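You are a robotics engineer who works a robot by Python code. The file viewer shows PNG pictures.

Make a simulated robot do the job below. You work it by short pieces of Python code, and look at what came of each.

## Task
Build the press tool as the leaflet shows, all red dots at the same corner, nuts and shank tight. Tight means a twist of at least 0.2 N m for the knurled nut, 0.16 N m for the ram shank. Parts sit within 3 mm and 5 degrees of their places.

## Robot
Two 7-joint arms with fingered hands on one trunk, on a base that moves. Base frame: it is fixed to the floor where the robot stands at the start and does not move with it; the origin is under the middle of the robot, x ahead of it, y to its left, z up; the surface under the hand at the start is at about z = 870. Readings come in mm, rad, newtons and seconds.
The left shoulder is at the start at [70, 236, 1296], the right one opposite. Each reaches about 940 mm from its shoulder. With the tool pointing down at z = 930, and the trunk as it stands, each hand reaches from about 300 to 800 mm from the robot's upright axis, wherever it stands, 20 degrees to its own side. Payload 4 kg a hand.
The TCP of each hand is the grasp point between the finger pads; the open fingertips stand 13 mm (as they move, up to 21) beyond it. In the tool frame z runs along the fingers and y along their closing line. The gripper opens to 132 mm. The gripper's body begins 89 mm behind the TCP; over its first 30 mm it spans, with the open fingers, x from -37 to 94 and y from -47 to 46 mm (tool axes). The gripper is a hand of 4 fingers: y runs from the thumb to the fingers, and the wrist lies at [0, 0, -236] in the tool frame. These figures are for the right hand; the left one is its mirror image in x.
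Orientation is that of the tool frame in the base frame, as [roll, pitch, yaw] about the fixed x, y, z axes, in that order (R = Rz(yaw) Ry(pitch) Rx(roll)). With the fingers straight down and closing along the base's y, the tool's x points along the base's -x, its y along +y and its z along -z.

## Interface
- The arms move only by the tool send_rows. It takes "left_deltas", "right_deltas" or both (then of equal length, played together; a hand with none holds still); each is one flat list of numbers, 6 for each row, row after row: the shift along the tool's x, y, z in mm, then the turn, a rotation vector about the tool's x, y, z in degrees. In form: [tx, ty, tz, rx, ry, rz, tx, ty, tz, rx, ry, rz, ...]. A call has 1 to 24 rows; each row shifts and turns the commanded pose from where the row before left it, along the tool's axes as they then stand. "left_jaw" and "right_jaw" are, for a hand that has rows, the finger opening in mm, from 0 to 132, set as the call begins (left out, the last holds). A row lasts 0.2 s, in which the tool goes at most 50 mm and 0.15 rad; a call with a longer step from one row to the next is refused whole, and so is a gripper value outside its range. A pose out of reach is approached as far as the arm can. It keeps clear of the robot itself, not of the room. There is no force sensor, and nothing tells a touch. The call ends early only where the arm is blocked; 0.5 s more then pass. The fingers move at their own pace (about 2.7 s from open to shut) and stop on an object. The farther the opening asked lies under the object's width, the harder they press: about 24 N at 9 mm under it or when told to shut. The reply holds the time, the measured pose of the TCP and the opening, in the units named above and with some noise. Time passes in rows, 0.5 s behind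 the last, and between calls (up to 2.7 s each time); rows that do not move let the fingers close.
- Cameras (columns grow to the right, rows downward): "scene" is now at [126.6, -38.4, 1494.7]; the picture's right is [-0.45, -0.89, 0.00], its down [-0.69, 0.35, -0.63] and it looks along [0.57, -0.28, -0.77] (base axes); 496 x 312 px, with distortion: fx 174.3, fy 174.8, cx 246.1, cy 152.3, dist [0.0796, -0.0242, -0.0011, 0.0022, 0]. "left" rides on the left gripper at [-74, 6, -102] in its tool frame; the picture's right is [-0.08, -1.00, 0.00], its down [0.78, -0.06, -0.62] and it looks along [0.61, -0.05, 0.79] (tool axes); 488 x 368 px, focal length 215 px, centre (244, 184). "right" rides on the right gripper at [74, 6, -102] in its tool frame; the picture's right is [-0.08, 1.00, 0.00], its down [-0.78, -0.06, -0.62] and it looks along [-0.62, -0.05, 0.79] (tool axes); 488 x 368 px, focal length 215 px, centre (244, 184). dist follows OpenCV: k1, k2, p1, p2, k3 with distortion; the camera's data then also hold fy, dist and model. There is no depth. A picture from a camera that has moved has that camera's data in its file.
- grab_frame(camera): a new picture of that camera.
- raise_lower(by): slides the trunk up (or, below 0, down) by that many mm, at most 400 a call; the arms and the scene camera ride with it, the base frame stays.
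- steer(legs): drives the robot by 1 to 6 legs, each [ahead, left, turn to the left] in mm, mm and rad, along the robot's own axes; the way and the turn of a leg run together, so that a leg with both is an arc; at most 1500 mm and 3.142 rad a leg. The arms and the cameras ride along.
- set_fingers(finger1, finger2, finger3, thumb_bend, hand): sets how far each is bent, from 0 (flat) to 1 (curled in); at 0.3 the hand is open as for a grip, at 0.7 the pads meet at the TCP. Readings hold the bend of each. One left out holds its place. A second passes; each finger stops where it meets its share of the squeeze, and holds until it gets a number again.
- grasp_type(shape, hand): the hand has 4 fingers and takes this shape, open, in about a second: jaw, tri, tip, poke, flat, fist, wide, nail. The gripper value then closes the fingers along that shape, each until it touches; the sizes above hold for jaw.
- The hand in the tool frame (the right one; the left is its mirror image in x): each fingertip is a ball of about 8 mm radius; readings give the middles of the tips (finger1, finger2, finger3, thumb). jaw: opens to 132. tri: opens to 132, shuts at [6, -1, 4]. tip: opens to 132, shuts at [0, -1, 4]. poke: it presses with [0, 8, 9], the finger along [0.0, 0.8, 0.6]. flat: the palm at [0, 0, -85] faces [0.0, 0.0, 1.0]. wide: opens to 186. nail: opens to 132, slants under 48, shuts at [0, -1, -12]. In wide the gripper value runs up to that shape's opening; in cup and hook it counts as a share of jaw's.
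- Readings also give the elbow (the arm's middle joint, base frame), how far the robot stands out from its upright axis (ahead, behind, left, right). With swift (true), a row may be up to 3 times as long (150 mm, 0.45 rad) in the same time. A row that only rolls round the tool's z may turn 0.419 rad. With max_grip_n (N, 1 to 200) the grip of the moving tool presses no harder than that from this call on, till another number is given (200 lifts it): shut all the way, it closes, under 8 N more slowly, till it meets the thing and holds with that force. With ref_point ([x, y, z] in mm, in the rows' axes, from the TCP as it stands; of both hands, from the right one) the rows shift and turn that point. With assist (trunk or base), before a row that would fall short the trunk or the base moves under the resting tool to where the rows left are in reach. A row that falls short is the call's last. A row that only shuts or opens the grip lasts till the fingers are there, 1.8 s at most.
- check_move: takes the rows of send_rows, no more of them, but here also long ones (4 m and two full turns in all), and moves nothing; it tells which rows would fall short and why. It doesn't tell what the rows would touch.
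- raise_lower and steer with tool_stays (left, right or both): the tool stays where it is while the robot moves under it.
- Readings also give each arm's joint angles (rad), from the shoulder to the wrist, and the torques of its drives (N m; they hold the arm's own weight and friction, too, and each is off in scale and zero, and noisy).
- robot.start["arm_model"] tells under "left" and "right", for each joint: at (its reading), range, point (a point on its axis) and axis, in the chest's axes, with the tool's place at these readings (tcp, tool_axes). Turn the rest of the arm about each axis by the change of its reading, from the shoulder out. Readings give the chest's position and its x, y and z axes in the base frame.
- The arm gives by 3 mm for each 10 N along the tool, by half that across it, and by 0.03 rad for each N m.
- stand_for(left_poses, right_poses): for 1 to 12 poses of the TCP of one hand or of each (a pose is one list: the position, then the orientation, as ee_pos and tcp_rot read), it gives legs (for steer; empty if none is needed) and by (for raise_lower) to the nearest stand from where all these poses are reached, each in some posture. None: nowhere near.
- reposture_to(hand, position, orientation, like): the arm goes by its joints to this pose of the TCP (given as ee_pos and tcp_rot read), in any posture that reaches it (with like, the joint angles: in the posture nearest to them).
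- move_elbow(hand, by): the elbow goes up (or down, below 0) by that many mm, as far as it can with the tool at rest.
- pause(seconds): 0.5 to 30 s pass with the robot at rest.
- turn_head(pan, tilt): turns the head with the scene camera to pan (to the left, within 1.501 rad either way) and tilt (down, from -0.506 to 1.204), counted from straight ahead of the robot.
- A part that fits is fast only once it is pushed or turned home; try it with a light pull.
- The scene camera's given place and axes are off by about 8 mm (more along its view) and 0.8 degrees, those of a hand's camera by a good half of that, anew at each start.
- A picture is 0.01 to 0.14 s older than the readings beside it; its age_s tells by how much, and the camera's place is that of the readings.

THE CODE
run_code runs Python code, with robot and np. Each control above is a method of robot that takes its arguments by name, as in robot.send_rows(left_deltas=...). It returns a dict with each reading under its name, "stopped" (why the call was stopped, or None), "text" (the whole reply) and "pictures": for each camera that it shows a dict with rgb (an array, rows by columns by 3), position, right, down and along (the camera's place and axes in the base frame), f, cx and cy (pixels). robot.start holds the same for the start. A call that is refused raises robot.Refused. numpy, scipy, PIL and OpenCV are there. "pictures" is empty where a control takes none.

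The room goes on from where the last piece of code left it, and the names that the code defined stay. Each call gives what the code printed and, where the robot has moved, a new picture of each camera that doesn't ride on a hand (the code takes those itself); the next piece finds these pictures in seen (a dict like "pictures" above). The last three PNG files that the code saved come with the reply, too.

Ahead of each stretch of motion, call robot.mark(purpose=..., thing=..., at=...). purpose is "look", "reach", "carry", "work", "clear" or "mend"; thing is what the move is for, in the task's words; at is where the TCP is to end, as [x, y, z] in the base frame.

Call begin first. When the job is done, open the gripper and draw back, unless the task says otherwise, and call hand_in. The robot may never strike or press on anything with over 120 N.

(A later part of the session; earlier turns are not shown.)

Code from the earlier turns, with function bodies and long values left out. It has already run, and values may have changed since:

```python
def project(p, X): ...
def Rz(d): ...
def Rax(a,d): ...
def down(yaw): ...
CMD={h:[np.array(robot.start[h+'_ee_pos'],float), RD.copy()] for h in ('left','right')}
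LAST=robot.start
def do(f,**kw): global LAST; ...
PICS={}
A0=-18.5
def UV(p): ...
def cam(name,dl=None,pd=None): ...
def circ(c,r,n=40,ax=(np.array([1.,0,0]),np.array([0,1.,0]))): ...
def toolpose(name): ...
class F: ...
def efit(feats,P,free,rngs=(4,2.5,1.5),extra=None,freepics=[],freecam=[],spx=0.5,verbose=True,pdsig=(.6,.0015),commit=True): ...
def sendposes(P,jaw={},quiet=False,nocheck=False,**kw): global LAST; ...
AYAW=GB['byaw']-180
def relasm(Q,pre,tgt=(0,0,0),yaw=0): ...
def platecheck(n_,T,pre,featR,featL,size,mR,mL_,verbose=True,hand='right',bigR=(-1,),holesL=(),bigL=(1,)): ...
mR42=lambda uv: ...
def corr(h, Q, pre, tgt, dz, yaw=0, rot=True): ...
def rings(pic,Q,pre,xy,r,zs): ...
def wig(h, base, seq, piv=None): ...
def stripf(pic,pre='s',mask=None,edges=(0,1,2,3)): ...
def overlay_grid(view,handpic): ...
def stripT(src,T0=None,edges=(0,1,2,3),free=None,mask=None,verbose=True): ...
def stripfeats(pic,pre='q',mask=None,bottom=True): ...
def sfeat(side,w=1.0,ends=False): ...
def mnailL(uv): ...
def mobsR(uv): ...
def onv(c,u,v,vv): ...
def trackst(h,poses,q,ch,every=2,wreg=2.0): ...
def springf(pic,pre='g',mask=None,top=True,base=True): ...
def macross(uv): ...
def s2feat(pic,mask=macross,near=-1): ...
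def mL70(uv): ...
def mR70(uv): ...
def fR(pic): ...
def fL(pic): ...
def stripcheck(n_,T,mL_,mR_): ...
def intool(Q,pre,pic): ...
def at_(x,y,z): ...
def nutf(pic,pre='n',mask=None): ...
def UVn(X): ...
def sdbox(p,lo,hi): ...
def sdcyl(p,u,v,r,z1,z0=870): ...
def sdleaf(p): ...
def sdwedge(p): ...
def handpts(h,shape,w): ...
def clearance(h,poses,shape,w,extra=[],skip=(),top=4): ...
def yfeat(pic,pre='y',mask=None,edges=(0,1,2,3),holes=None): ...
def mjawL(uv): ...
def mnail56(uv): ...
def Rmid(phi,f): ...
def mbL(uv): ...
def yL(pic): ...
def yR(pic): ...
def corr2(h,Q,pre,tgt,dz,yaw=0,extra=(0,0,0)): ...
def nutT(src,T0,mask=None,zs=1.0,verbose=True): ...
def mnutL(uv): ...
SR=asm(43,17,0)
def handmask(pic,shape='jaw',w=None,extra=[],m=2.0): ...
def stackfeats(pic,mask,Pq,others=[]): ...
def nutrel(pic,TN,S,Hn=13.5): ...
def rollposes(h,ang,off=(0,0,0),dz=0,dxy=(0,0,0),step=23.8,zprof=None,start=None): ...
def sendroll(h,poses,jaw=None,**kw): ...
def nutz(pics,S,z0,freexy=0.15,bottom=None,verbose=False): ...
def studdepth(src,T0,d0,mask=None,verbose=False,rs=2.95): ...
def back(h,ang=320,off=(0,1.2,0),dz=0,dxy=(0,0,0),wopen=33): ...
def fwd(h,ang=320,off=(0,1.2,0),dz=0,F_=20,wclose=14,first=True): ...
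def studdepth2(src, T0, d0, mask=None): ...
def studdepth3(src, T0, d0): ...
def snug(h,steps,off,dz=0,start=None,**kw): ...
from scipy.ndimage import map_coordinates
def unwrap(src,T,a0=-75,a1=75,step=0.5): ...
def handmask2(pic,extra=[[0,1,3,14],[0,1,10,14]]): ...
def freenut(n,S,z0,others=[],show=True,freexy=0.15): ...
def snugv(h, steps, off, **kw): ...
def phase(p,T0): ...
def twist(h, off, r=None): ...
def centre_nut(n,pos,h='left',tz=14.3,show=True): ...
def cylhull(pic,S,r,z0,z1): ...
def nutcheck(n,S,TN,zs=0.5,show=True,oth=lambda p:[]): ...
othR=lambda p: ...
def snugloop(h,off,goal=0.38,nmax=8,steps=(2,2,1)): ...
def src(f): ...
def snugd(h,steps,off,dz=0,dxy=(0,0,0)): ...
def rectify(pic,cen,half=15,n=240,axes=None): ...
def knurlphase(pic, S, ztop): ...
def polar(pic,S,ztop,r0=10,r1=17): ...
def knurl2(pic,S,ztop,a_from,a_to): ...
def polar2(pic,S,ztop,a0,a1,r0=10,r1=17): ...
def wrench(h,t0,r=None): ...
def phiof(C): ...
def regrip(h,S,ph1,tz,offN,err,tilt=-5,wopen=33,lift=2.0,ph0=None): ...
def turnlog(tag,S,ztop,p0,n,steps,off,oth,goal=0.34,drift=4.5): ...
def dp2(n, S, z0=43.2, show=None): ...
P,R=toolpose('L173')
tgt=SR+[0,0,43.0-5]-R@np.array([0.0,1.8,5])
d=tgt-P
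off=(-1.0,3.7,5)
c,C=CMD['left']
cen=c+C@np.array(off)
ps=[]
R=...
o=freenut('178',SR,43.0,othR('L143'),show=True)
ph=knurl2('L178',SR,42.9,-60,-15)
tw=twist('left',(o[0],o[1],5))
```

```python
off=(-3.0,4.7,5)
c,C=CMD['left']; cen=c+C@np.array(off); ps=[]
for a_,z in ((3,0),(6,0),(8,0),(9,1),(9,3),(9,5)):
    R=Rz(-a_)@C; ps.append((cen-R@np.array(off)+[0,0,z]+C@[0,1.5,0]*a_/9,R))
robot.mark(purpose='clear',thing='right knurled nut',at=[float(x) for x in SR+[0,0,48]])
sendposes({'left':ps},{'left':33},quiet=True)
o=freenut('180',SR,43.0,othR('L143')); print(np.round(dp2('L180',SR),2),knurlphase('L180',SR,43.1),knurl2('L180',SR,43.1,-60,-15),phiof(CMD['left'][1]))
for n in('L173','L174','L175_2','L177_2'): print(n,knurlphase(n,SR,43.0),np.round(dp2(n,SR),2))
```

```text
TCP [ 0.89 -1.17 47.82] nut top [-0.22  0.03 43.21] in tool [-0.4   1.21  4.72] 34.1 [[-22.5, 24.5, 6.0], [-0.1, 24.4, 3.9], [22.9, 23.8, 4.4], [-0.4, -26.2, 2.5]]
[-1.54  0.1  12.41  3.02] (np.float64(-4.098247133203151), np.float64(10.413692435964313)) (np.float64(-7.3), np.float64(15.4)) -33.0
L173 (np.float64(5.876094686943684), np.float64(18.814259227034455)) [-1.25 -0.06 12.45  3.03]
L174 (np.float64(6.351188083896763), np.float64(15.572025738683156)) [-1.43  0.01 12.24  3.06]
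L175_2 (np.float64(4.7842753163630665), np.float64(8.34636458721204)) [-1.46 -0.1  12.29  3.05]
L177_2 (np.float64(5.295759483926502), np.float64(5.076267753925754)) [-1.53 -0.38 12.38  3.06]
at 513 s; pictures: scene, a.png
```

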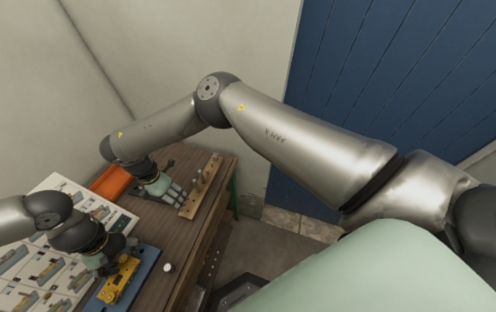

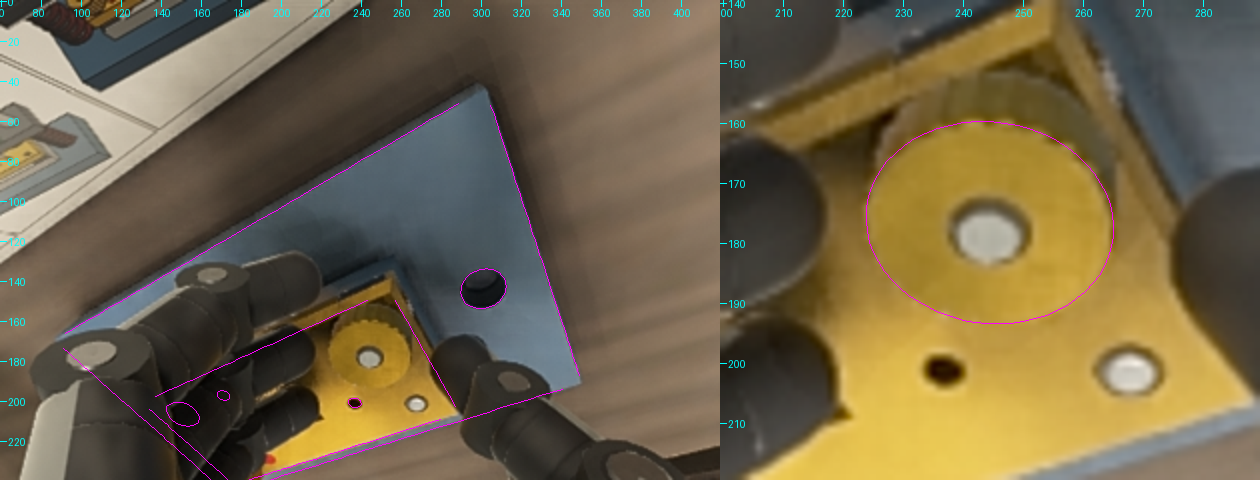

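```python
c,C=CMD['left']; P,R=toolpose('L180')
tgt=SR+[0,0,43.0-5]-R@np.array([0.3,2.6,5]); d=tgt-P; print(d)
robot.mark(purpose='work',thing='tighten the right knurled nut',at=[float(x) for x in tgt])
sendposes({'left':[(c+d*0.6,C),(c+d,C)]+[(c+d,C)]*5},{'left':6.5},quiet=True)
o=freenut('181',SR,43.0,othR('L143'),show=False); ph=knurl2('L181',SR,43.1,-60,-15); print(np.round(twist('left',(0,1.8,5)),2),ph)
pl=turnlog('182',SR,43.1,ph[0],2,(8,8,3),(o[0],o[1],5),othR('L143'),goal=0.3,drift=2.5)
```

```text
[-0.78 -1.62 -5.05]
TCP [ 3.49 -2.84 43.07] nut top [-0.17  0.06 43.34] in tool [-0.41  4.66  0.12] 14.9 [[-23.5, 4.8, 0.7], [0.0, 21.2, 6.0], [22.9, 3.5, 0.9], [0.2, -13.0, 2.5]]
[-0.05 -0.67  4.78] (np.float64(-7.4), np.float64(4.5))
TCP [ 3.27 -3.35 43.67] nut top [-0.07  0.04 43.13] in tool [0.53 4.66 0.95] 10.2 [[-23.2, 4.0, 2.2], [-0.2, 19.4, 6.3], [22.3, 4.4, 1.8], [0.3, -10.9, 2.4]]
0 [0.16 2.46 5.22] j7 -2.025 phase -5.9 17.7 lag 5.5
TCP [ 4.4  -2.83 43.73] nut top [-0.03 -0.05 43.23] in tool [3.27 4.03 0.81] 10.4 [[-22.2, 6.9, 3.1], [-0.2, 19.4, 6.3], [22.7, 5.6, 3.2], [0.3, -10.9, 2.4]]
1 [0.08 8.37 4.37] j7 -2.375 phase -4.0 20.5 lag -3.6
at 517 s; pictures: scene, a.png
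```

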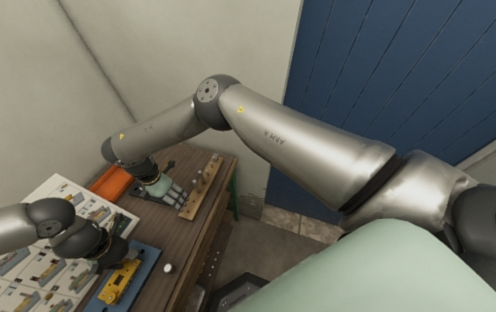

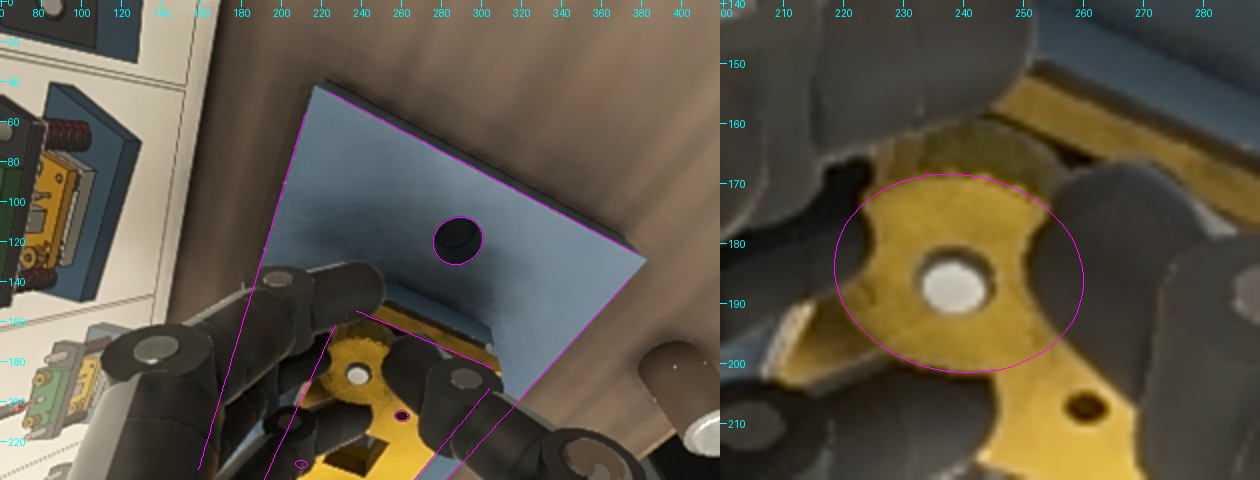

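```python
off=(2.0,4.0,5)
print(knurlphase('L182_1',SR,43.2),knurl2('L182_1',SR,43.2,-60,-15))
for k in range(2):
    r=snugd('left',(3,2),off,dxy=(0.6,0,0) if k==0 else (0,0,0))
    o=freenut('183_%d'%k,SR,43.1,othR('L143')); tw=twist('left',(o[0],o[1],5))
    print(np.round(tw,2),r['left_joint angles'][6],knurlphase('L183_%d'%k,SR,43.2),knurl2('L183_%d'%k,SR,43.2,-60,-15),np.round(dp2('L183_%d'%k,SR),2))
```

```text
(np.float64(-3.2052557130385773), np.float64(20.12582597968608)) (np.float64(-3.9), np.float64(21.7))
TCP [ 3.3  -3.35 43.98] nut top [-0.01 -0.03 43.32] in tool [2.39 3.97 0.98] 10.5 [[-22.9, 7.5, 3.1], [-0.2, 19.4, 6.3], [23.5, 7.0, 2.9], [-0.4, -11.8, 2.8]]
[0.12 9.13 4.47] -2.464 (np.float64(-4.126024016535809), np.float64(18.51995115362922)) (np.float64(-3.6), np.float64(15.1)) [-1.72  0.01 12.56  3.06]
TCP [-1.47 -4.4  43.85] nut top [-0.03  0.07 43.49] in tool [-2.11  4.15  0.71] 9.0 [[-22.4, 6.6, 2.9], [-0.2, 18.1, 5.6], [23.4, 6.3, 2.6], [0.3, -10.7, 2.4]]
[-0.32  1.75  3.56] -2.566 (np.float64(-0.8074976009340719), np.float64(10.165375890601565)) (np.float64(-0.4), np.float64(18.8)) [-1.61 -0.15 12.39  3.05]
at 519 s; pictures: scene, a.png
```

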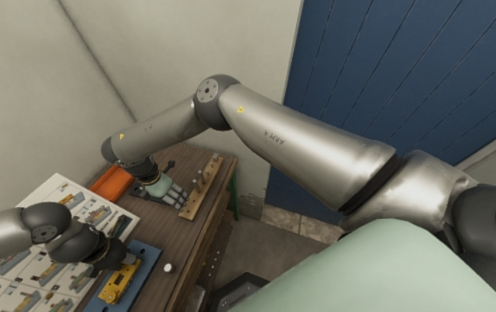

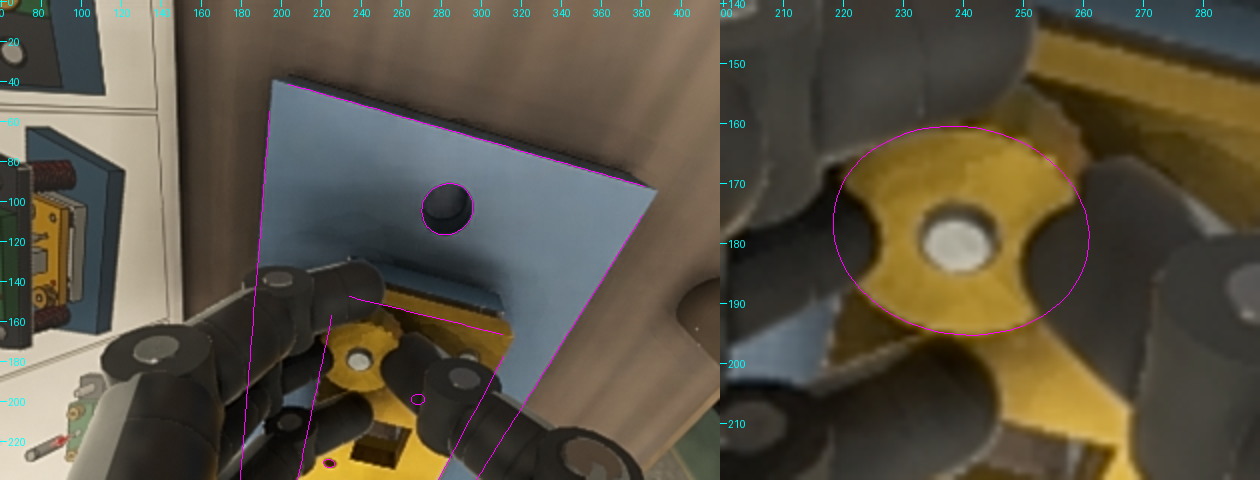

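```python
robot.mark(purpose='work',thing='check the right knurled nut',at=[float(x) for x in SR+[0,0,43.2]])
regrip('left',SR,15,43.6,(-0.3,3.0,5),np.array([-0.9,3.0,5.6]),lift=2.5)
o=freenut('184',SR,43.0,othR('L143')); print(np.round(dp2('L184',SR),2),knurlphase('L184',SR,43.0),knurl2('L184',SR,43.0,-60,-15))
```

```text
left t=521.9 pos [ 524.5 -213.   947.6] err [-1.   2.   6.1] roterr [0.19 0.05 0.09] w 32.3 q [ 1.47  0.83 -1.97  1.96 -1.22 -0.19 -0.99] tau [14.79, 1.08, 7.41, 2.41, 0.06, 0.08, 0.03]
TCP [ 3.16  0.95 43.04] nut top [ 0.01 -0.13 43.26] in tool [0.22 3.33 0.08] 32.3 [[-22.9, 23.6, 4.7], [-0.1, 24.9, 5.0], [22.9, 23.7, 5.2], [-0.6, -26.5, 4.7]]
[-1.34  0.   12.44  3.02] (np.float64(1.1087559714020978), np.float64(9.628337127845784)) (np.float64(-0.8), np.float64(14.4))
at 522 s; pictures: scene, a.png
```

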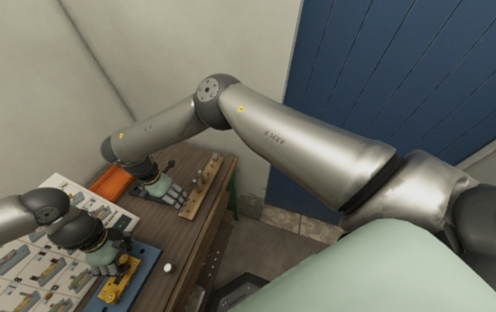

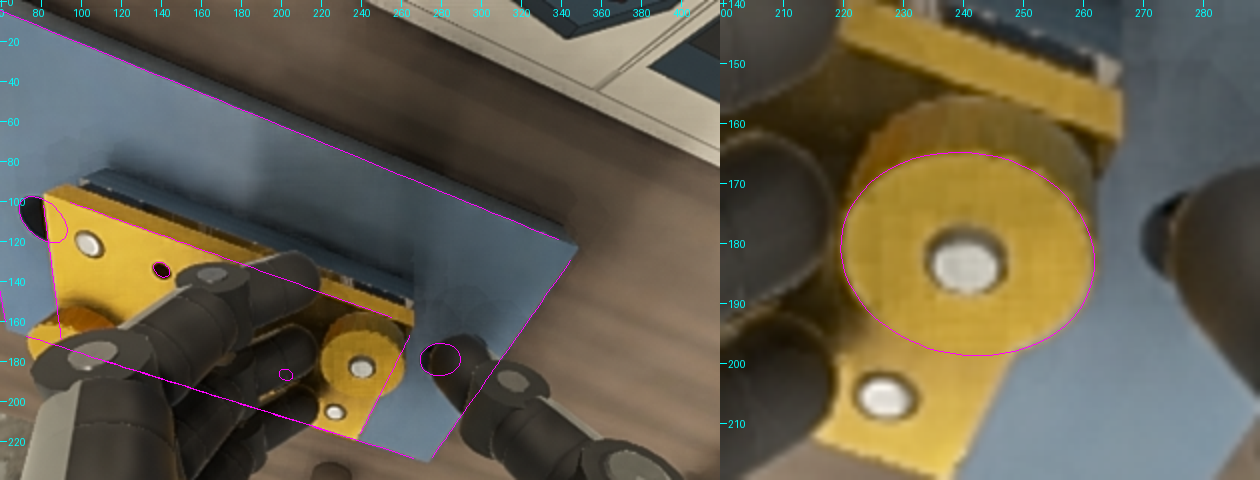

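```python
c,C=CMD['left']
sendposes({'left':[(c,C)]*5},{'left':9},quiet=True)
o=freenut('185',SR,43.0,othR('L143'),show=False); ph=knurl2('L185',SR,43.1,-60,-15); print(np.round(twist('left',(0,1.8,5)),2),ph)
pl=turnlog('186',SR,43.1,ph[0],3,(3,2),(o[0],o[1],5),othR('L143'))
```

```text
TCP [ 3.01  0.8  43.41] nut top [-0.05 -0.09 42.94] in tool [0.07 3.14 0.75] 11.8 [[-23.0, 10.6, 4.0], [0.1, 19.7, 5.5], [22.8, 11.3, 3.8], [-0.1, -14.3, 3.4]]
[-0.02 -0.33  0.2 ] (np.float64(0.2), np.float64(20.0))
TCP [ 3.46  0.37 42.93] nut top [-0.01 -0.13 43.26] in tool [-0.11  3.52 -0.02] 11.7 [[-22.6, 12.3, 4.0], [0.1, 18.0, 6.4], [22.8, 11.3, 3.8], [0.2, -13.0, 3.1]]
0 [-0.02  0.55 -0.84] j7 -1.072 phase 1.0 15.1 lag 5.8
TCP [ 3.8  -0.35 42.72] nut top [ 0.12 -0.15 43.09] in tool [-0.53  3.67 -0.04] 11.9 [[-22.9, 11.3, 3.8], [-0.8, 19.4, 5.7], [22.8, 11.3, 3.8], [0.2, -13.0, 3.1]]
1 [ 0.21 -0.05  2.15] j7 -1.15 phase -1.5 16.0 lag 8.3
TCP [ 3.49 -0.08 42.92] nut top [ 0.1  -0.15 43.34] in tool [ 0.07  3.42 -0.11] 12.4 [[-22.9, 11.3, 3.8], [0.7, 18.6, 5.0], [22.8, 11.3, 3.8], [-0.1, -13.4, 2.2]]
2 [ 0.08 -1.46  1.96] j7 -1.222 phase -5.7 15.7 lag 9.1
at 529 s; pictures: scene, a.png
```

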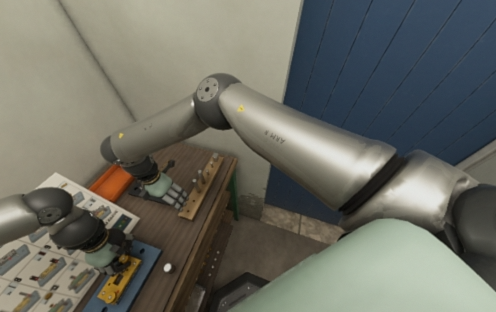

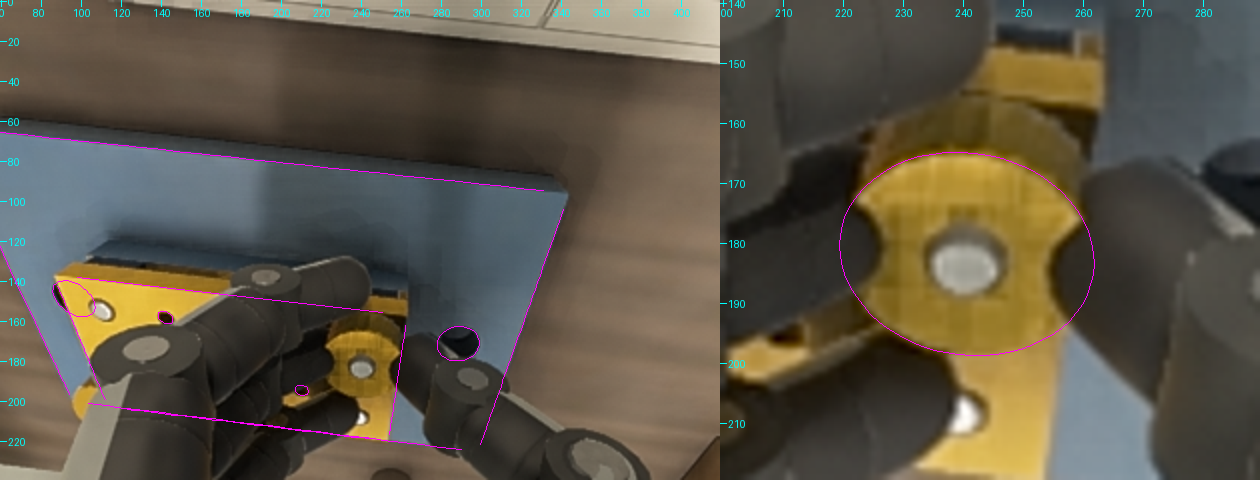

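```python
def turnlog2(tag,S,ztop,p0,n,steps,off,oth,drift=4.0,still=2):
    prev=p0; ns=0; t=LAST['time_s']
    for k in range(n):
        r=snugd('left',steps,off)
        o=freenut('%s_%d'%(tag,k),S,ztop,oth,show=True); tw=twist('left',(o[0],o[1],5))
        ph=knurl2('L%s_%d'%(tag,k),S,ztop,-60,-15); mv=(ph[0]-prev+10)%15-10; prev=ph[0]; ft=np.array(r['left_fingertips'])
        print('>>',k,np.round(tw,2),'j7',r['left_joint angles'][6],'phase',ph[0],ph[1],'moved %.1f'%mv,'gap %.1f'%(ft[1,1]-ft[3,1]),'dt %.1f'%(r['time_s']-t)); t=r['time_s']
        ns=ns+1 if mv>-1.3 else 0
        if ns>=still or np.hypot(tw[1],tw[2])>11 or abs(o[0]-off[0])>drift: break
    return prev
pl=turnlog2('187',SR,43.1,-5.7,8,(3.5,2.5),(-0.1,3.4,5),othR('L143'))
```

```text
TCP [ 4.41 -0.66 42.95] nut top [ 0.12 -0.18 43.33] in tool [-0.04  4.33 -0.  ] 12.2 [[-23.1, 10.0, 3.9], [-0.5, 19.5, 6.1], [22.6, 10.1, 4.2], [-0.1, -13.4, 2.2]]
>> 0 [ 0.32 -3.61  1.46] j7 -1.312 phase 5.5 7.8 moved -3.8 gap 32.9 dt 2.0
TCP [ 4.2  -3.22 42.75] nut top [ 0.02 -0.15 43.15] in tool [-2.15  4.74  0.02] 12.1 [[-23.0, 11.1, 4.2], [-0.5, 19.5, 6.1], [23.5, 10.2, 4.2], [-0.3, -13.3, 3.1]]
>> 1 [ 0.12 -1.73 -1.2 ] j7 -1.401 phase 6.5 18.6 moved 1.0 gap 32.8 dt 3.2
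TCP [ 3.36 -3.88 43.48] nut top [-0.09 -0.02 43.05] in tool [-2.59  4.43  0.78] 9.9 [[-22.9, 9.8, 4.1], [-0.5, 19.5, 6.1], [22.5, 10.3, 4.2], [-0.6, -12.0, 2.5]]
>> 2 [ -0.1  -15.37   3.56] j7 -1.506 phase -6.9 10.7 moved 1.6 gap 31.5 dt 1.2
at 535 s; pictures: scene, a.png
```

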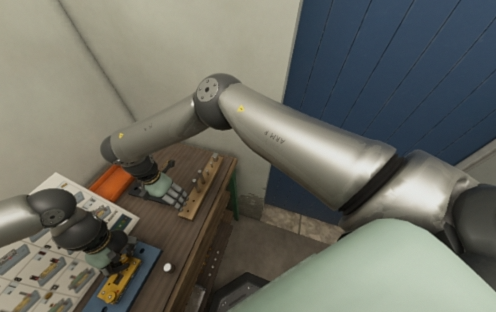

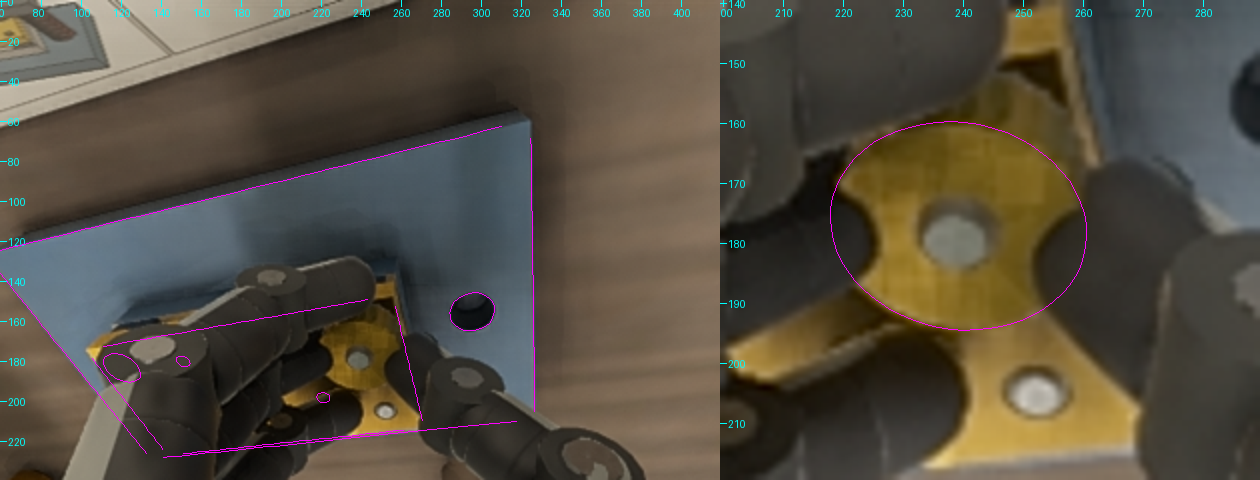

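```python
robot.mark(purpose='work',thing='tighten the right knurled nut',at=[float(x) for x in SR+[0,0,43]])
regrip('left',SR,5,43.6,(0.3,4.0,5),np.array([-0.9,2.4,6.0]),tilt=-7,lift=2.0,wopen=35)
o=freenut('188',SR,43.0,othR('L143')); print(np.round(dp2('L188',SR),2),knurlphase('L188',SR,43.1),knurl2('L188',SR,43.1,-60,-15))
```

```text
left t=536.8 pos [ 524.4 -215.5  943.5] err [-0.9  0.   2.7] roterr [ 0.22  0.3  -0.11] w 34.8 q [ 1.5   0.78 -2.01  1.93 -1.23 -0.16 -1.14] tau [15.68, 0.28, 7.09, 1.67, -0.1, 0.1, 0.04]
TCP [ 4.86  1.1  40.58] nut top [ 0.09 -0.15 43.07] in tool [ 0.86  5.13 -1.85] 34.8 [[-23.5, 25.7, 5.4], [0.1, 25.6, 4.9], [23.3, 25.6, 5.4], [0.5, -26.9, 3.8]]
[-1.15  0.05 12.38  3.04] (np.float64(-5.231839400358127), np.float64(13.942052311477788)) (np.float64(-6.5), np.float64(19.1))
at 539 s; pictures: scene, a.png
```

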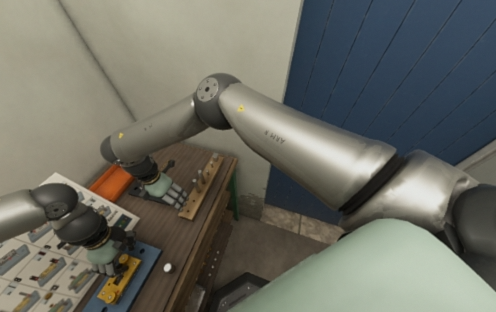

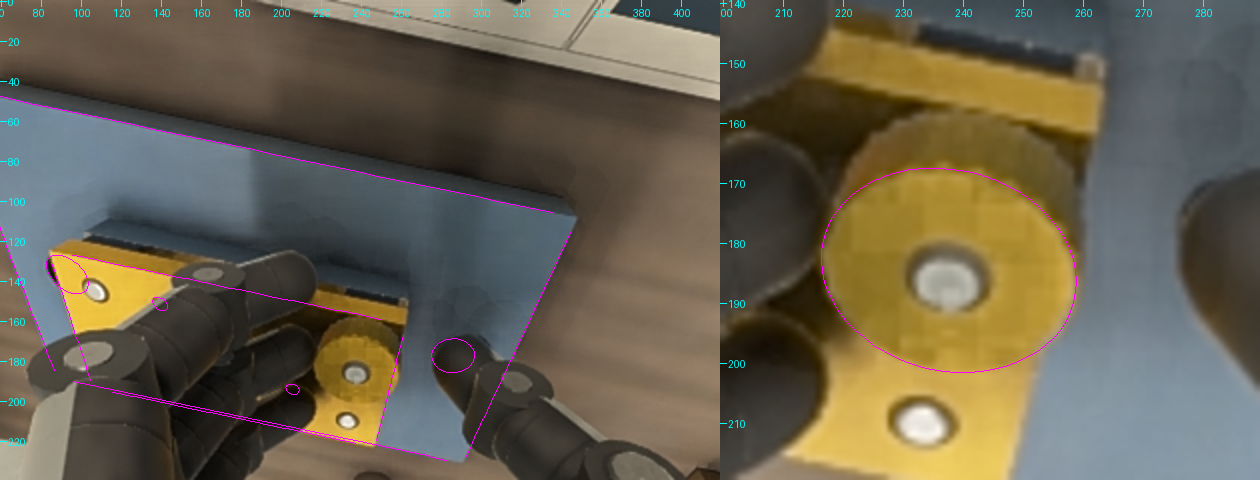

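```python
c,C=CMD['left']
p1=c+[0,0,2.2]+C@[0.5,0.5,0]
sendposes({'left':[(p1,C),(p1,C)]},{})
o=freenut('189',SR,43.1,othR('L143')); print(knurlphase('L189',SR,43.1),knurl2('L189',SR,43.1,-60,-15))
```

```text
left t=544.3 pos [ 523.3 -212.9  948.7] err [-1.6  2.   5.6] roterr [ 0.22  0.3  -0.17] w 34.8 q [ 1.5   0.78 -2.01  1.94 -1.24 -0.16 -1.13] tau [15.9, 1.44, 7.63, 1.58, -0.2, 0.0, 0.1]
TCP [ 4.65 -0.52 44.08] nut top [-0.03 -0.08 43.17] in tool [-0.83  4.48  1.48] 34.8 [[-23.5, 25.7, 5.4], [0.1, 25.6, 4.9], [23.3, 25.6, 5.4], [0.5, -26.9, 3.8]]
(np.float64(-2.862281806384954), np.float64(8.799717483709568)) (np.float64(-4.0), np.float64(14.5))
at 544 s; pictures: scene, a.png
```

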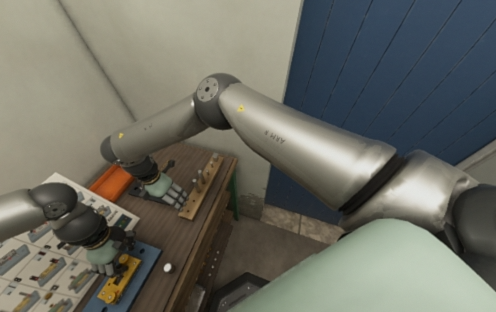

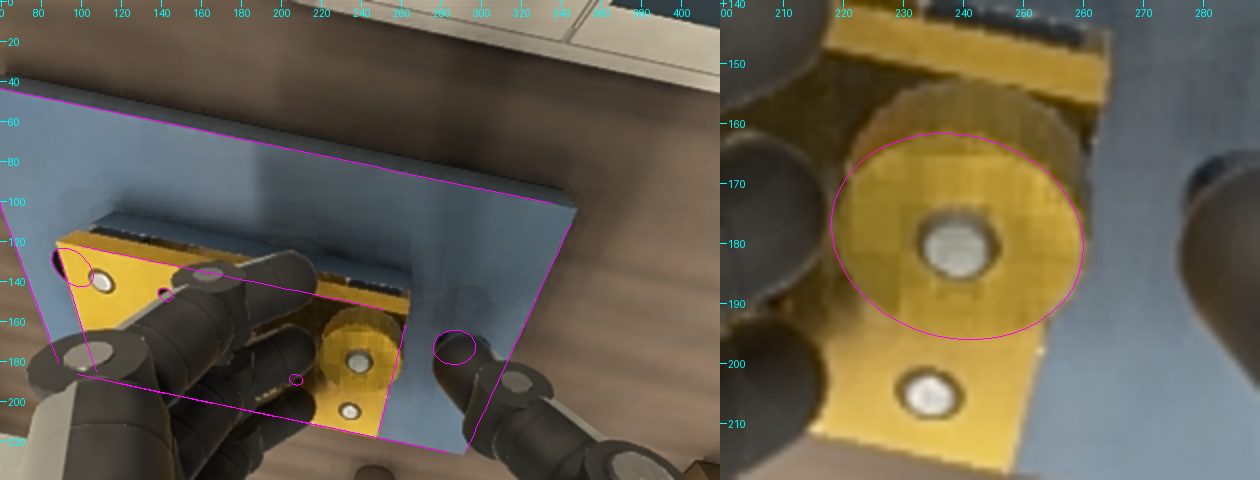

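```python
c,C=CMD['left']
p1=c-[0,0,1.0]+C@[-0.6,0,0]
sendposes({'left':[(p1,C)]*11},{'left':0},max_grip_n=18,quiet=True)
o=freenut('190',SR,43.1,othR('L143'),show=True); ph=knurl2('L190',SR,43.1,-60,-15); print(LAST['time_s'],np.round(twist('left',(o[0],o[1],5)),2),ph)
def snuglog(tag,S,ztop,off,oth,n=6,steps=(2,1.5),goal=0.36,drift=3.0):
    t=LAST['time_s']
    for k in range(n):
        r=snugd('left',steps,off)
        o=freenut('%s_%d'%(tag,k),S,ztop,oth,show=True); tw=twist('left',(o[0],o[1],5)); ft=np.array(r['left_fingertips'])
        print('>>',k,np.round(tw,2),'j7',r['left_joint angles'][6],'gap %.1f'%(ft[1,1]-ft[3,1]),'dt %.1f'%(r['time_s']-t)); t=r['time_s']
        if tw[0]>goal or np.hypot(tw[1],tw[2])>13 or abs(o[0]-off[0])>drift: break
if abs(o[0])<2.5: snuglog('191',SR,43.1,(o[0],o[1],5),othR('L143'))
```

```text
TCP [ 5.91  0.53 43.08] nut top [-0.01 -0.09 42.97] in tool [0.13 5.89 0.83] 8.1 [[-23.1, -1.9, 0.8], [0.0, 21.5, 6.3], [23.4, -2.3, 1.3], [0.6, -12.4, 2.7]]
547.0 [-0.01 -1.06  6.38] (np.float64(-4.5), np.float64(4.6))
TCP [ 5.76  0.12 43.1 ] nut top [-0.13 -0.07 43.1 ] in tool [0.04 5.85 0.71] 8.1 [[-23.1, -1.9, 0.8], [0.4, 22.6, 4.7], [23.4, -2.3, 1.3], [0.6, -12.4, 2.7]]
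>> 0 [ 0.12 -0.26  7.23] j7 -1.178 gap 35.0 dt 0.7
TCP [ 5.8  -0.   43.18] nut top [-0.05 -0.07 43.01] in tool [0.22 5.79 0.85] 8.1 [[-23.1, -1.9, 0.8], [0.4, 22.6, 4.7], [23.4, -2.3, 1.3], [0.6, -12.4, 2.7]]
>> 1 [ 0.09 -0.47  5.99] j7 -1.227 gap 35.0 dt 0.5
TCP [ 5.77 -0.25 43.18] nut top [-0.11 -0.06 42.99] in tool [0.33 5.82 0.88] 8.1 [[-23.1, -1.9, 0.8], [-0.3, 22.7, 5.7], [23.4, -2.3, 1.3], [0.6, -12.4, 2.7]]
>> 2 [0.21 0.54 7.48] j7 -1.281 gap 35.1 dt 0.7
TCP [ 6.04 -0.73 43.25] nut top [-0.03 -0.08 42.97] in tool [0.25 6.03 1.02] 8.2 [[-23.1, -1.9, 0.8], [-0.3, 22.7, 5.7], [23.4, -2.3, 1.3], [0.6, -12.4, 2.7]]
>> 3 [0.22 1.   7.12] j7 -1.332 gap 35.1 dt 0.7
TCP [ 6.02  0.12 43.53] nut top [-0.14 -0.05 43.22] in tool [1.45 5.91 1.  ] 8.2 [[-23.1, -1.9, 0.8], [-0.3, 22.7, 5.7], [23.4, -2.3, 1.3], [0.6, -12.4, 2.7]]
>> 4 [0.05 2.48 6.06] j7 -1.391 gap 35.1 dt 0.7
TCP [ 6.27  0.73 43.66] nut top [-0.03 -0.06 43.15] in tool [2.47 5.75 1.19] 7.8 [[-23.1, -1.9, 0.8], [-0.3, 22.7, 5.7], [23.4, -2.3, 1.3], [0.6, -12.4, 2.7]]
>> 5 [0.17 5.66 5.39] j7 -1.442 gap 35.1 dt 0.8
at 551 s; pictures: scene, a.png
```

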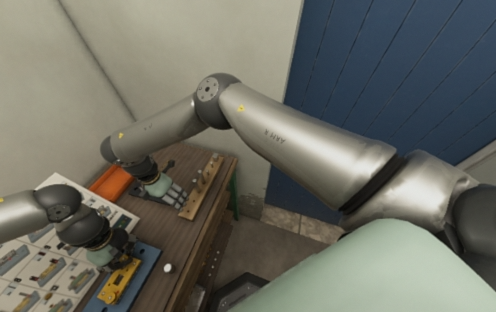

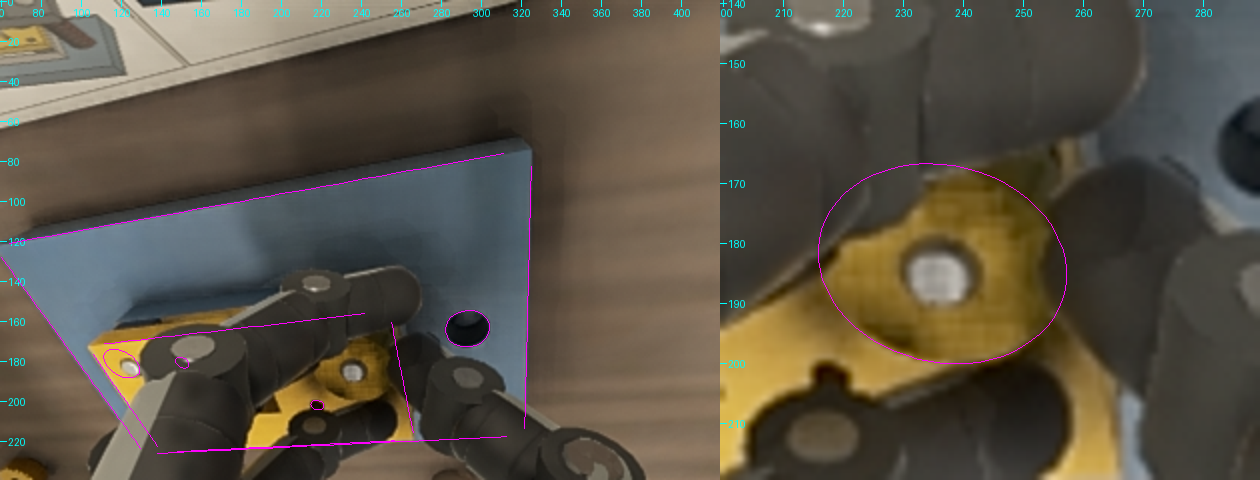

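```python
c,C=CMD['left']
p1=c+C@[1.0,-0.8,0]-[0,0,0.6]
sendposes({'left':[(p1,C)]*5},{'left':0},max_grip_n=200,quiet=True)
o=freenut('192',SR,43.1,othR('L143'),show=True); print(LAST['time_s'],np.round(twist('left',(o[0],o[1],5)),2))
if abs(o[0])<4: snuglog('193',SR,43.1,(o[0],o[1],5),othR('L143'),n=4,goal=0.3,drift=2.5)
```

```text
TCP [ 7.26  0.55 43.36] nut top [ 0.03 -0.02 43.07] in tool [2.5  6.72 1.07] 6.2 [[-23.1, -5.5, -0.6], [-0.3, 22.7, 5.7], [23.3, -4.3, 0.6], [0.3, -10.9, 2.5]]
552.2 [0.09 7.53 5.81]
TCP [ 7.76  0.18 43.14] nut top [ 0.01  0.01 43.01] in tool [2.68 7.2  1.  ] 6.1 [[-23.1, -5.5, -0.6], [0.0, 23.4, 6.3], [23.3, -4.3, 0.6], [0.3, -10.9, 2.5]]
>> 0 [0.16 7.54 5.79] j7 -1.485 gap 34.3 dt 0.6
TCP [ 7.99 -0.46 43.1 ] nut top [-0.07 -0.01 43.1 ] in tool [2.69 7.57 0.9 ] 6.1 [[-23.1, -5.5, -0.6], [0.0, 23.4, 6.3], [23.3, -4.3, 0.6], [0.3, -10.9, 2.5]]
>> 1 [0.26 8.02 3.95] j7 -1.541 gap 34.3 dt 0.7
TCP [ 7.92 -1.22 43.15] nut top [-0.11  0.03 43.2 ] in tool [2.43 7.71 0.83] 6.1 [[-23.1, -5.5, -0.6], [0.0, 23.4, 6.3], [23.3, -4.3, 0.6], [0.3, -10.9, 2.5]]
>> 2 [0.09 7.95 6.67] j7 -1.599 gap 34.3 dt 0.7
TCP [ 6.66 -3.15 43.08] nut top [-0.13  0.05 43.2 ] in tool [0.63 7.45 0.76] 6.0 [[-23.1, -5.5, -0.6], [0.0, 23.4, 6.3], [23.3, -4.3, 0.6], [0.3, -10.9, 2.5]]
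>> 3 [0.03 5.66 5.28] j7 -1.656 gap 34.3 dt 0.8
at 555 s; pictures: scene, a.png
```

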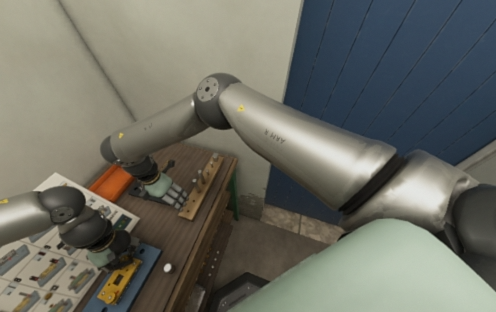

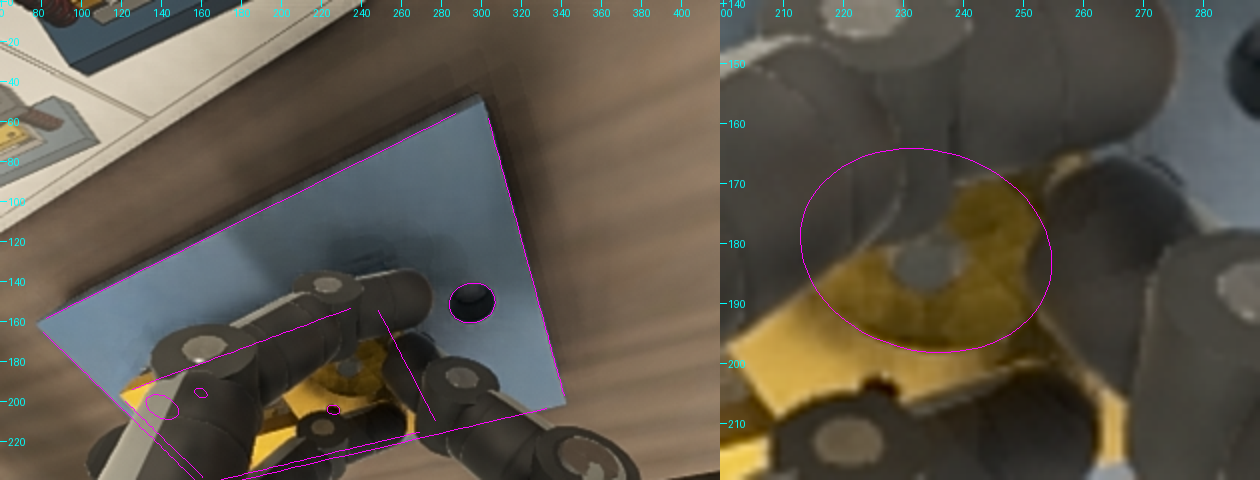

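```python
c,C=CMD['left']
robot.mark(purpose='clear',thing='right knurled nut',at=[float(x) for x in SR+[0,0,48]])
p1=c+C@[0,2.5,0]
sendposes({'left':[(c,C),(c,C),(p1,C),(p1+[0,0,2],C),(p1+[0,0,5],C)]},{'left':35},quiet=True)
o=freenut('194',SR,43.1,othR('L143')); print(np.round(dp2('L194',SR),2),knurlphase('L194',SR,43.1),knurl2('L194',SR,43.1,-60,-15),phiof(CMD['left'][1]))
def knurl3(pic,S,z0=43.2):
    # tooth phase from the whole free rim, about the fitted outline centre
    N={'nx':S[0],'ny':S[1],'nz':S[2]+z0,'nR':12.4}
    f=F(pic,lambda P,c:circ([P['nx'],P['ny'],P['nz']],P['nR'],120),None,minc=4); N=efit([f],N,{'nx':3,'ny':3,'nR':0.2},rngs=(3,2,1.5),verbose=False)
    o=np.array([N['nx'],N['ny'],N['nz']]); c=cam(pic); an=np.radians(np.arange(0,360,0.5)); im=PICS[pic]['rgb'].astype(float)[...,:2].mean(2)
    def ring(r): 
        uv=project(c,o+np.stack([r*np.cos(an),r*np.sin(an),0*an],1)@Rz(AYAW).T); return map_coordinates(im,[uv[:,1],uv[:,0]],order=3)
    k=np.ones(31)/31; sm=lambda x:np.convolve(np.r_[x[-15:],x,x[:15]],k,'valid')
    con=sm(ring(11.0))-sm(ring(13.8)); s_=ring(12.4); s_=s_-sm(s_); a_=np.sum(s_*np.clip(con,-40,40)*np.exp(-1j*24*an))/np.sum(np.clip(con,-40,40)**2)
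    return round(-np.degrees(np.angle(a_))/24,1),round(abs(a_),2)
for n in ['L167','L168','L173','L180','L184','L188','L189','L194']: print(n,knurl3(n,SR),knurlphase(n,SR,43.1))
```

```text
TCP [ 2.02 -3.66 48.42] nut top [-0.15  0.03 42.98] in tool [-2.15  3.07  5.81] 35.0 [[-22.9, 24.7, 5.2], [0.2, 25.8, 4.8], [22.5, 25.3, 5.0], [0.2, -26.5, 3.0]]
[-1.3  -0.07 12.42  3.12] (np.float64(1.1682672502989906), np.float64(17.18174934233624)) (np.float64(-0.9), np.float64(14.9)) -29.999999999999993
L167 (np.float64(-5.8), np.float64(0.15)) (np.float64(-6.85237545864035), np.float64(22.52905163945568))
L168 (np.float64(-6.1), np.float64(0.16)) (np.float64(-6.495963862250576), np.float64(25.72797977357023))
L173 (np.float64(-6.3), np.float64(0.08)) (np.float64(5.974852755384643), np.float64(20.724496782221458))
L180 (np.float64(-6.3), np.float64(0.13)) (np.float64(-4.098247133203151), np.float64(10.413692435964313))
L184 (np.float64(0.4), np.float64(0.06)) (np.float64(0.9630428737028791), np.float64(10.991506908795037))
L188 (np.float64(-4.7), np.float64(0.06)) (np.float64(-5.231839400358127), np.float64(13.942052311477788))
L189 (np.float64(-1.0), np.float64(0.04)) (np.float64(-2.862281806384954), np.float64(8.799717483709568))
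L194 (np.float64(-0.7), np.float64(0.09)) (np.float64(1.1682672502989906), np.float64(17.18174934233624))
at 558 s; pictures: scene, a.png
```

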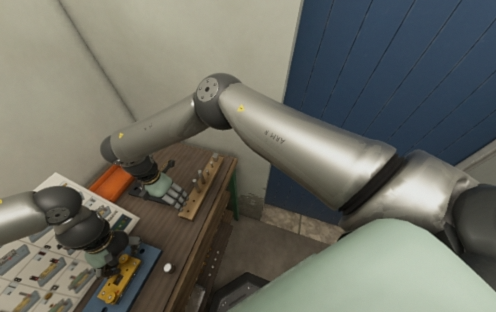

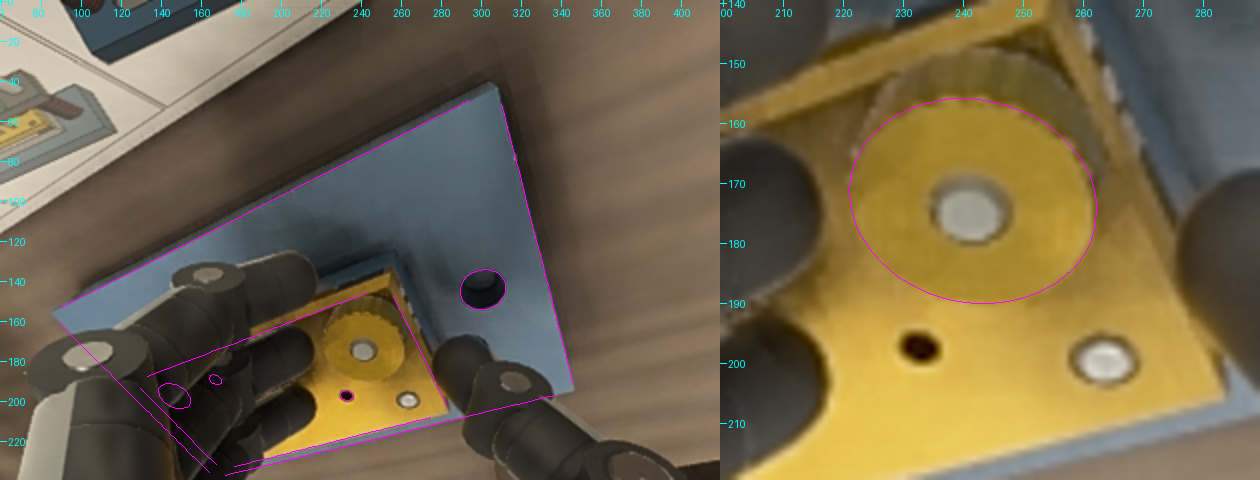

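```python
c,C=CMD['left']; P,R=toolpose('L194')
robot.mark(purpose='reach',thing='right knurled nut',at=[float(x) for x in SR+[0,0,43.2]])
r=do(robot.grasp_type,shape='tip',hand='left')
Rn=down(A0-30)@Rax([1,0,0],-5); R2=R@C.T@Rn
tgt=SR+[0,0,43.6-5]-R2@np.array([0.0,1.0,5]); d=tgt-P; print(d)
ps=[(c+d*[1,1,0]*k,C@Rax([1,0,0],2*k)) for k in (0.2,0.4,0.6,0.8,1,1,1)]+[(c+d*[1,1,k],Rn) for k in (0.3,0.6,0.9,1)]
sendposes({'left':ps},{'left':35})
o=freenut('195',SR,43.1,othR('L143')); print(knurl3('L195',SR),knurlphase('L195',SR,43.1),knurl2('L195',SR,43.1,-60,-15))
```

```text
[ 3.09 -0.21 -4.92]
left t=561.4 pos [ 522.6 -209.2  947. ] err [-2.6  2.9  5.2] roterr [ 0.14  0.02 -0.29] w 33.4 q [ 1.52  0.8  -2.06  2.01 -1.2  -0.26 -1.7 ] tau [15.45, -0.24, 7.29, 2.19, -0.21, 0.1, 0.08]
TCP [ 0.76 -0.4  42.45] nut top [-0.15 -0.03 42.96] in tool [ 0.13  1.02 -0.42] 33.4 [[-23.2, 100.1, -10.1], [0.5, 22.5, 4.7], [22.6, 97.5, -7.9], [0.7, -24.3, 2.8]]
(np.float64(-1.4), np.float64(0.14)) (np.float64(-0.7462738714968425), np.float64(15.740602379712467)) (np.float64(-1.8), np.float64(19.1))
at 561 s; pictures: scene, a.png
```

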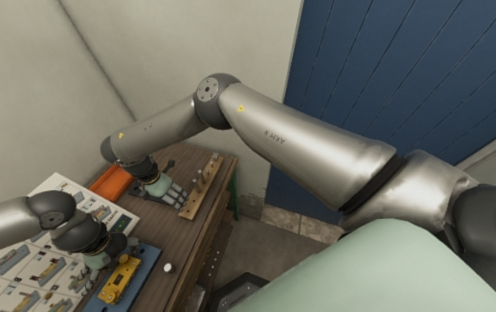

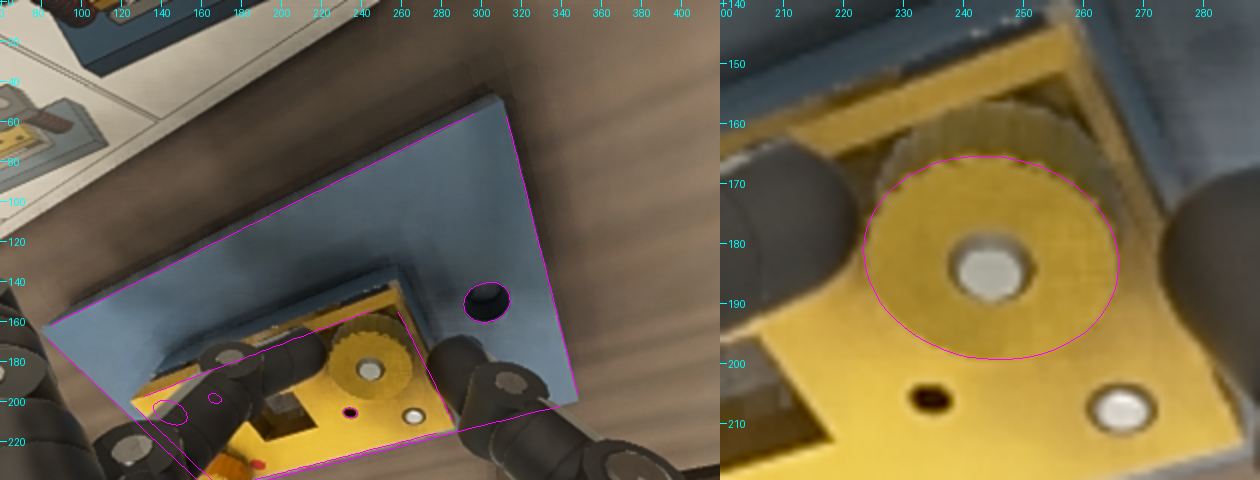

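```python
c,C=CMD['left']
robot.mark(purpose='work',thing='tighten the right knurled nut',at=[float(x) for x in SR+[0,0,43]])
sendposes({'left':[(c+[0,0,0.3],C)]*9},{'left':0},max_grip_n=18,quiet=True)
o=freenut('196',SR,43.1,othR('L143'),show=True); print(LAST['time_s'],np.round(twist('left',(o[0],o[1],5)),2),knurlphase('L196',SR,43.1))
def snuglog(tag,S,ztop,off,oth,n=6,steps=(2,1.2),goal=0.32,drift=2.0):
    t=LAST['time_s']
    for k in range(n):
        r=snugd('left',steps,off)
        o=freenut('%s_%d'%(tag,k),S,ztop,oth,show=True); tw=twist('left',(o[0],o[1],5)); ft=np.array(r['left_fingertips'])
        print('>>',k,np.round(tw,2),'j7',r['left_joint angles'][6],'gap %.1f'%(ft[1,1]-ft[3,1]),'dt %.1f'%(r['time_s']-t),np.round(knurlphase('L%s_%d'%(tag,k),S,ztop),1)); t=r['time_s']
        if tw[0]>goal or np.hypot(tw[1],tw[2])>11 or abs(o[0]-off[0])>drift: break
if abs(o[0])<2: snuglog('197',SR,43.1,(o[0],o[1],5),othR('L143'))
```

```text
TCP [ 0.53 -0.69 42.66] nut top [-0.2   0.04 42.67] in tool [-0.26  1.    0.08] 19.3 [[-22.9, 77.0, 4.0], [-0.2, 17.1, 5.9], [23.0, 78.6, 4.2], [-0.5, -16.9, 3.1]]
564.3 [-0.06 -0.15  0.13] (np.float64(-0.1125746545764048), np.float64(20.58404172477079))
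TCP [ 0.62 -0.49 42.7 ] nut top [-0.1   0.06 42.71] in tool [-0.06  0.9   0.07] 19.2 [[-22.9, 77.0, 4.0], [-0.2, 17.1, 5.9], [23.0, 78.6, 4.2], [-0.5, -16.9, 3.1]]
>> 0 [ 0.09 -1.68  0.29] j7 -1.747 gap 34.0 dt 0.7 [-0.  24.4]
TCP [ 0.83 -0.37 43.15] nut top [-0.04  0.04 42.87] in tool [0.19 0.92 0.36] 17.2 [[-22.9, 77.0, 4.0], [0.2, 13.5, 4.1], [23.0, 78.6, 4.2], [-1.4, -14.3, 1.7]]
>> 1 [ 0.02 -0.38 -0.16] j7 -1.799 gap 27.8 dt 0.8 [ 0.9 22.1]
TCP [ 0.68 -0.48 43.18] nut top [-0.    0.07 42.9 ] in tool [0.01 0.85 0.35] 17.3 [[-22.9, 77.0, 4.0], [0.2, 13.5, 4.1], [23.0, 78.6, 4.2], [-1.4, -14.3, 1.7]]
>> 2 [0.08 0.79 0.04] j7 -1.85 gap 27.8 dt 0.7 [ 1.  24.1]
TCP [ 0.47 -0.69 43.22] nut top [-0.09  0.09 42.94] in tool [-0.19  0.92  0.35] 16.8 [[-22.9, 77.0, 4.0], [0.2, 13.5, 4.1], [23.0, 78.6, 4.2], [-1.4, -14.3, 1.7]]
>> 3 [ 0.04 -0.12 -1.88] j7 -1.904 gap 27.8 dt 0.6 [ 0.3 22.4]
TCP [ 0.52 -0.65 43.18] nut top [-0.06  0.09 42.97] in tool [-0.11  0.91  0.29] 16.7 [[-22.9, 77.0, 4.0], [0.2, 13.5, 4.1], [23.0, 78.6, 4.2], [-1.4, -14.3, 1.7]]
>> 4 [ 0.18 -1.03 -2.32] j7 -1.955 gap 27.8 dt 0.8 [ 0.5 27.8]
TCP [ 0.48 -0.72 42.84] nut top [ 0.02  0.01 42.75] in tool [-0.13  0.85  0.16] 16.7 [[-22.9, 77.0, 4.0], [0.2, 13.5, 4.1], [23.0, 78.6, 4.2], [-1.4, -14.3, 1.7]]
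>> 5 [ 0.22 -2.44 -0.22] j7 -2.012 gap 27.8 dt 0.7 [-0.8 28.5]
at 569 s; pictures: scene, a.png
```

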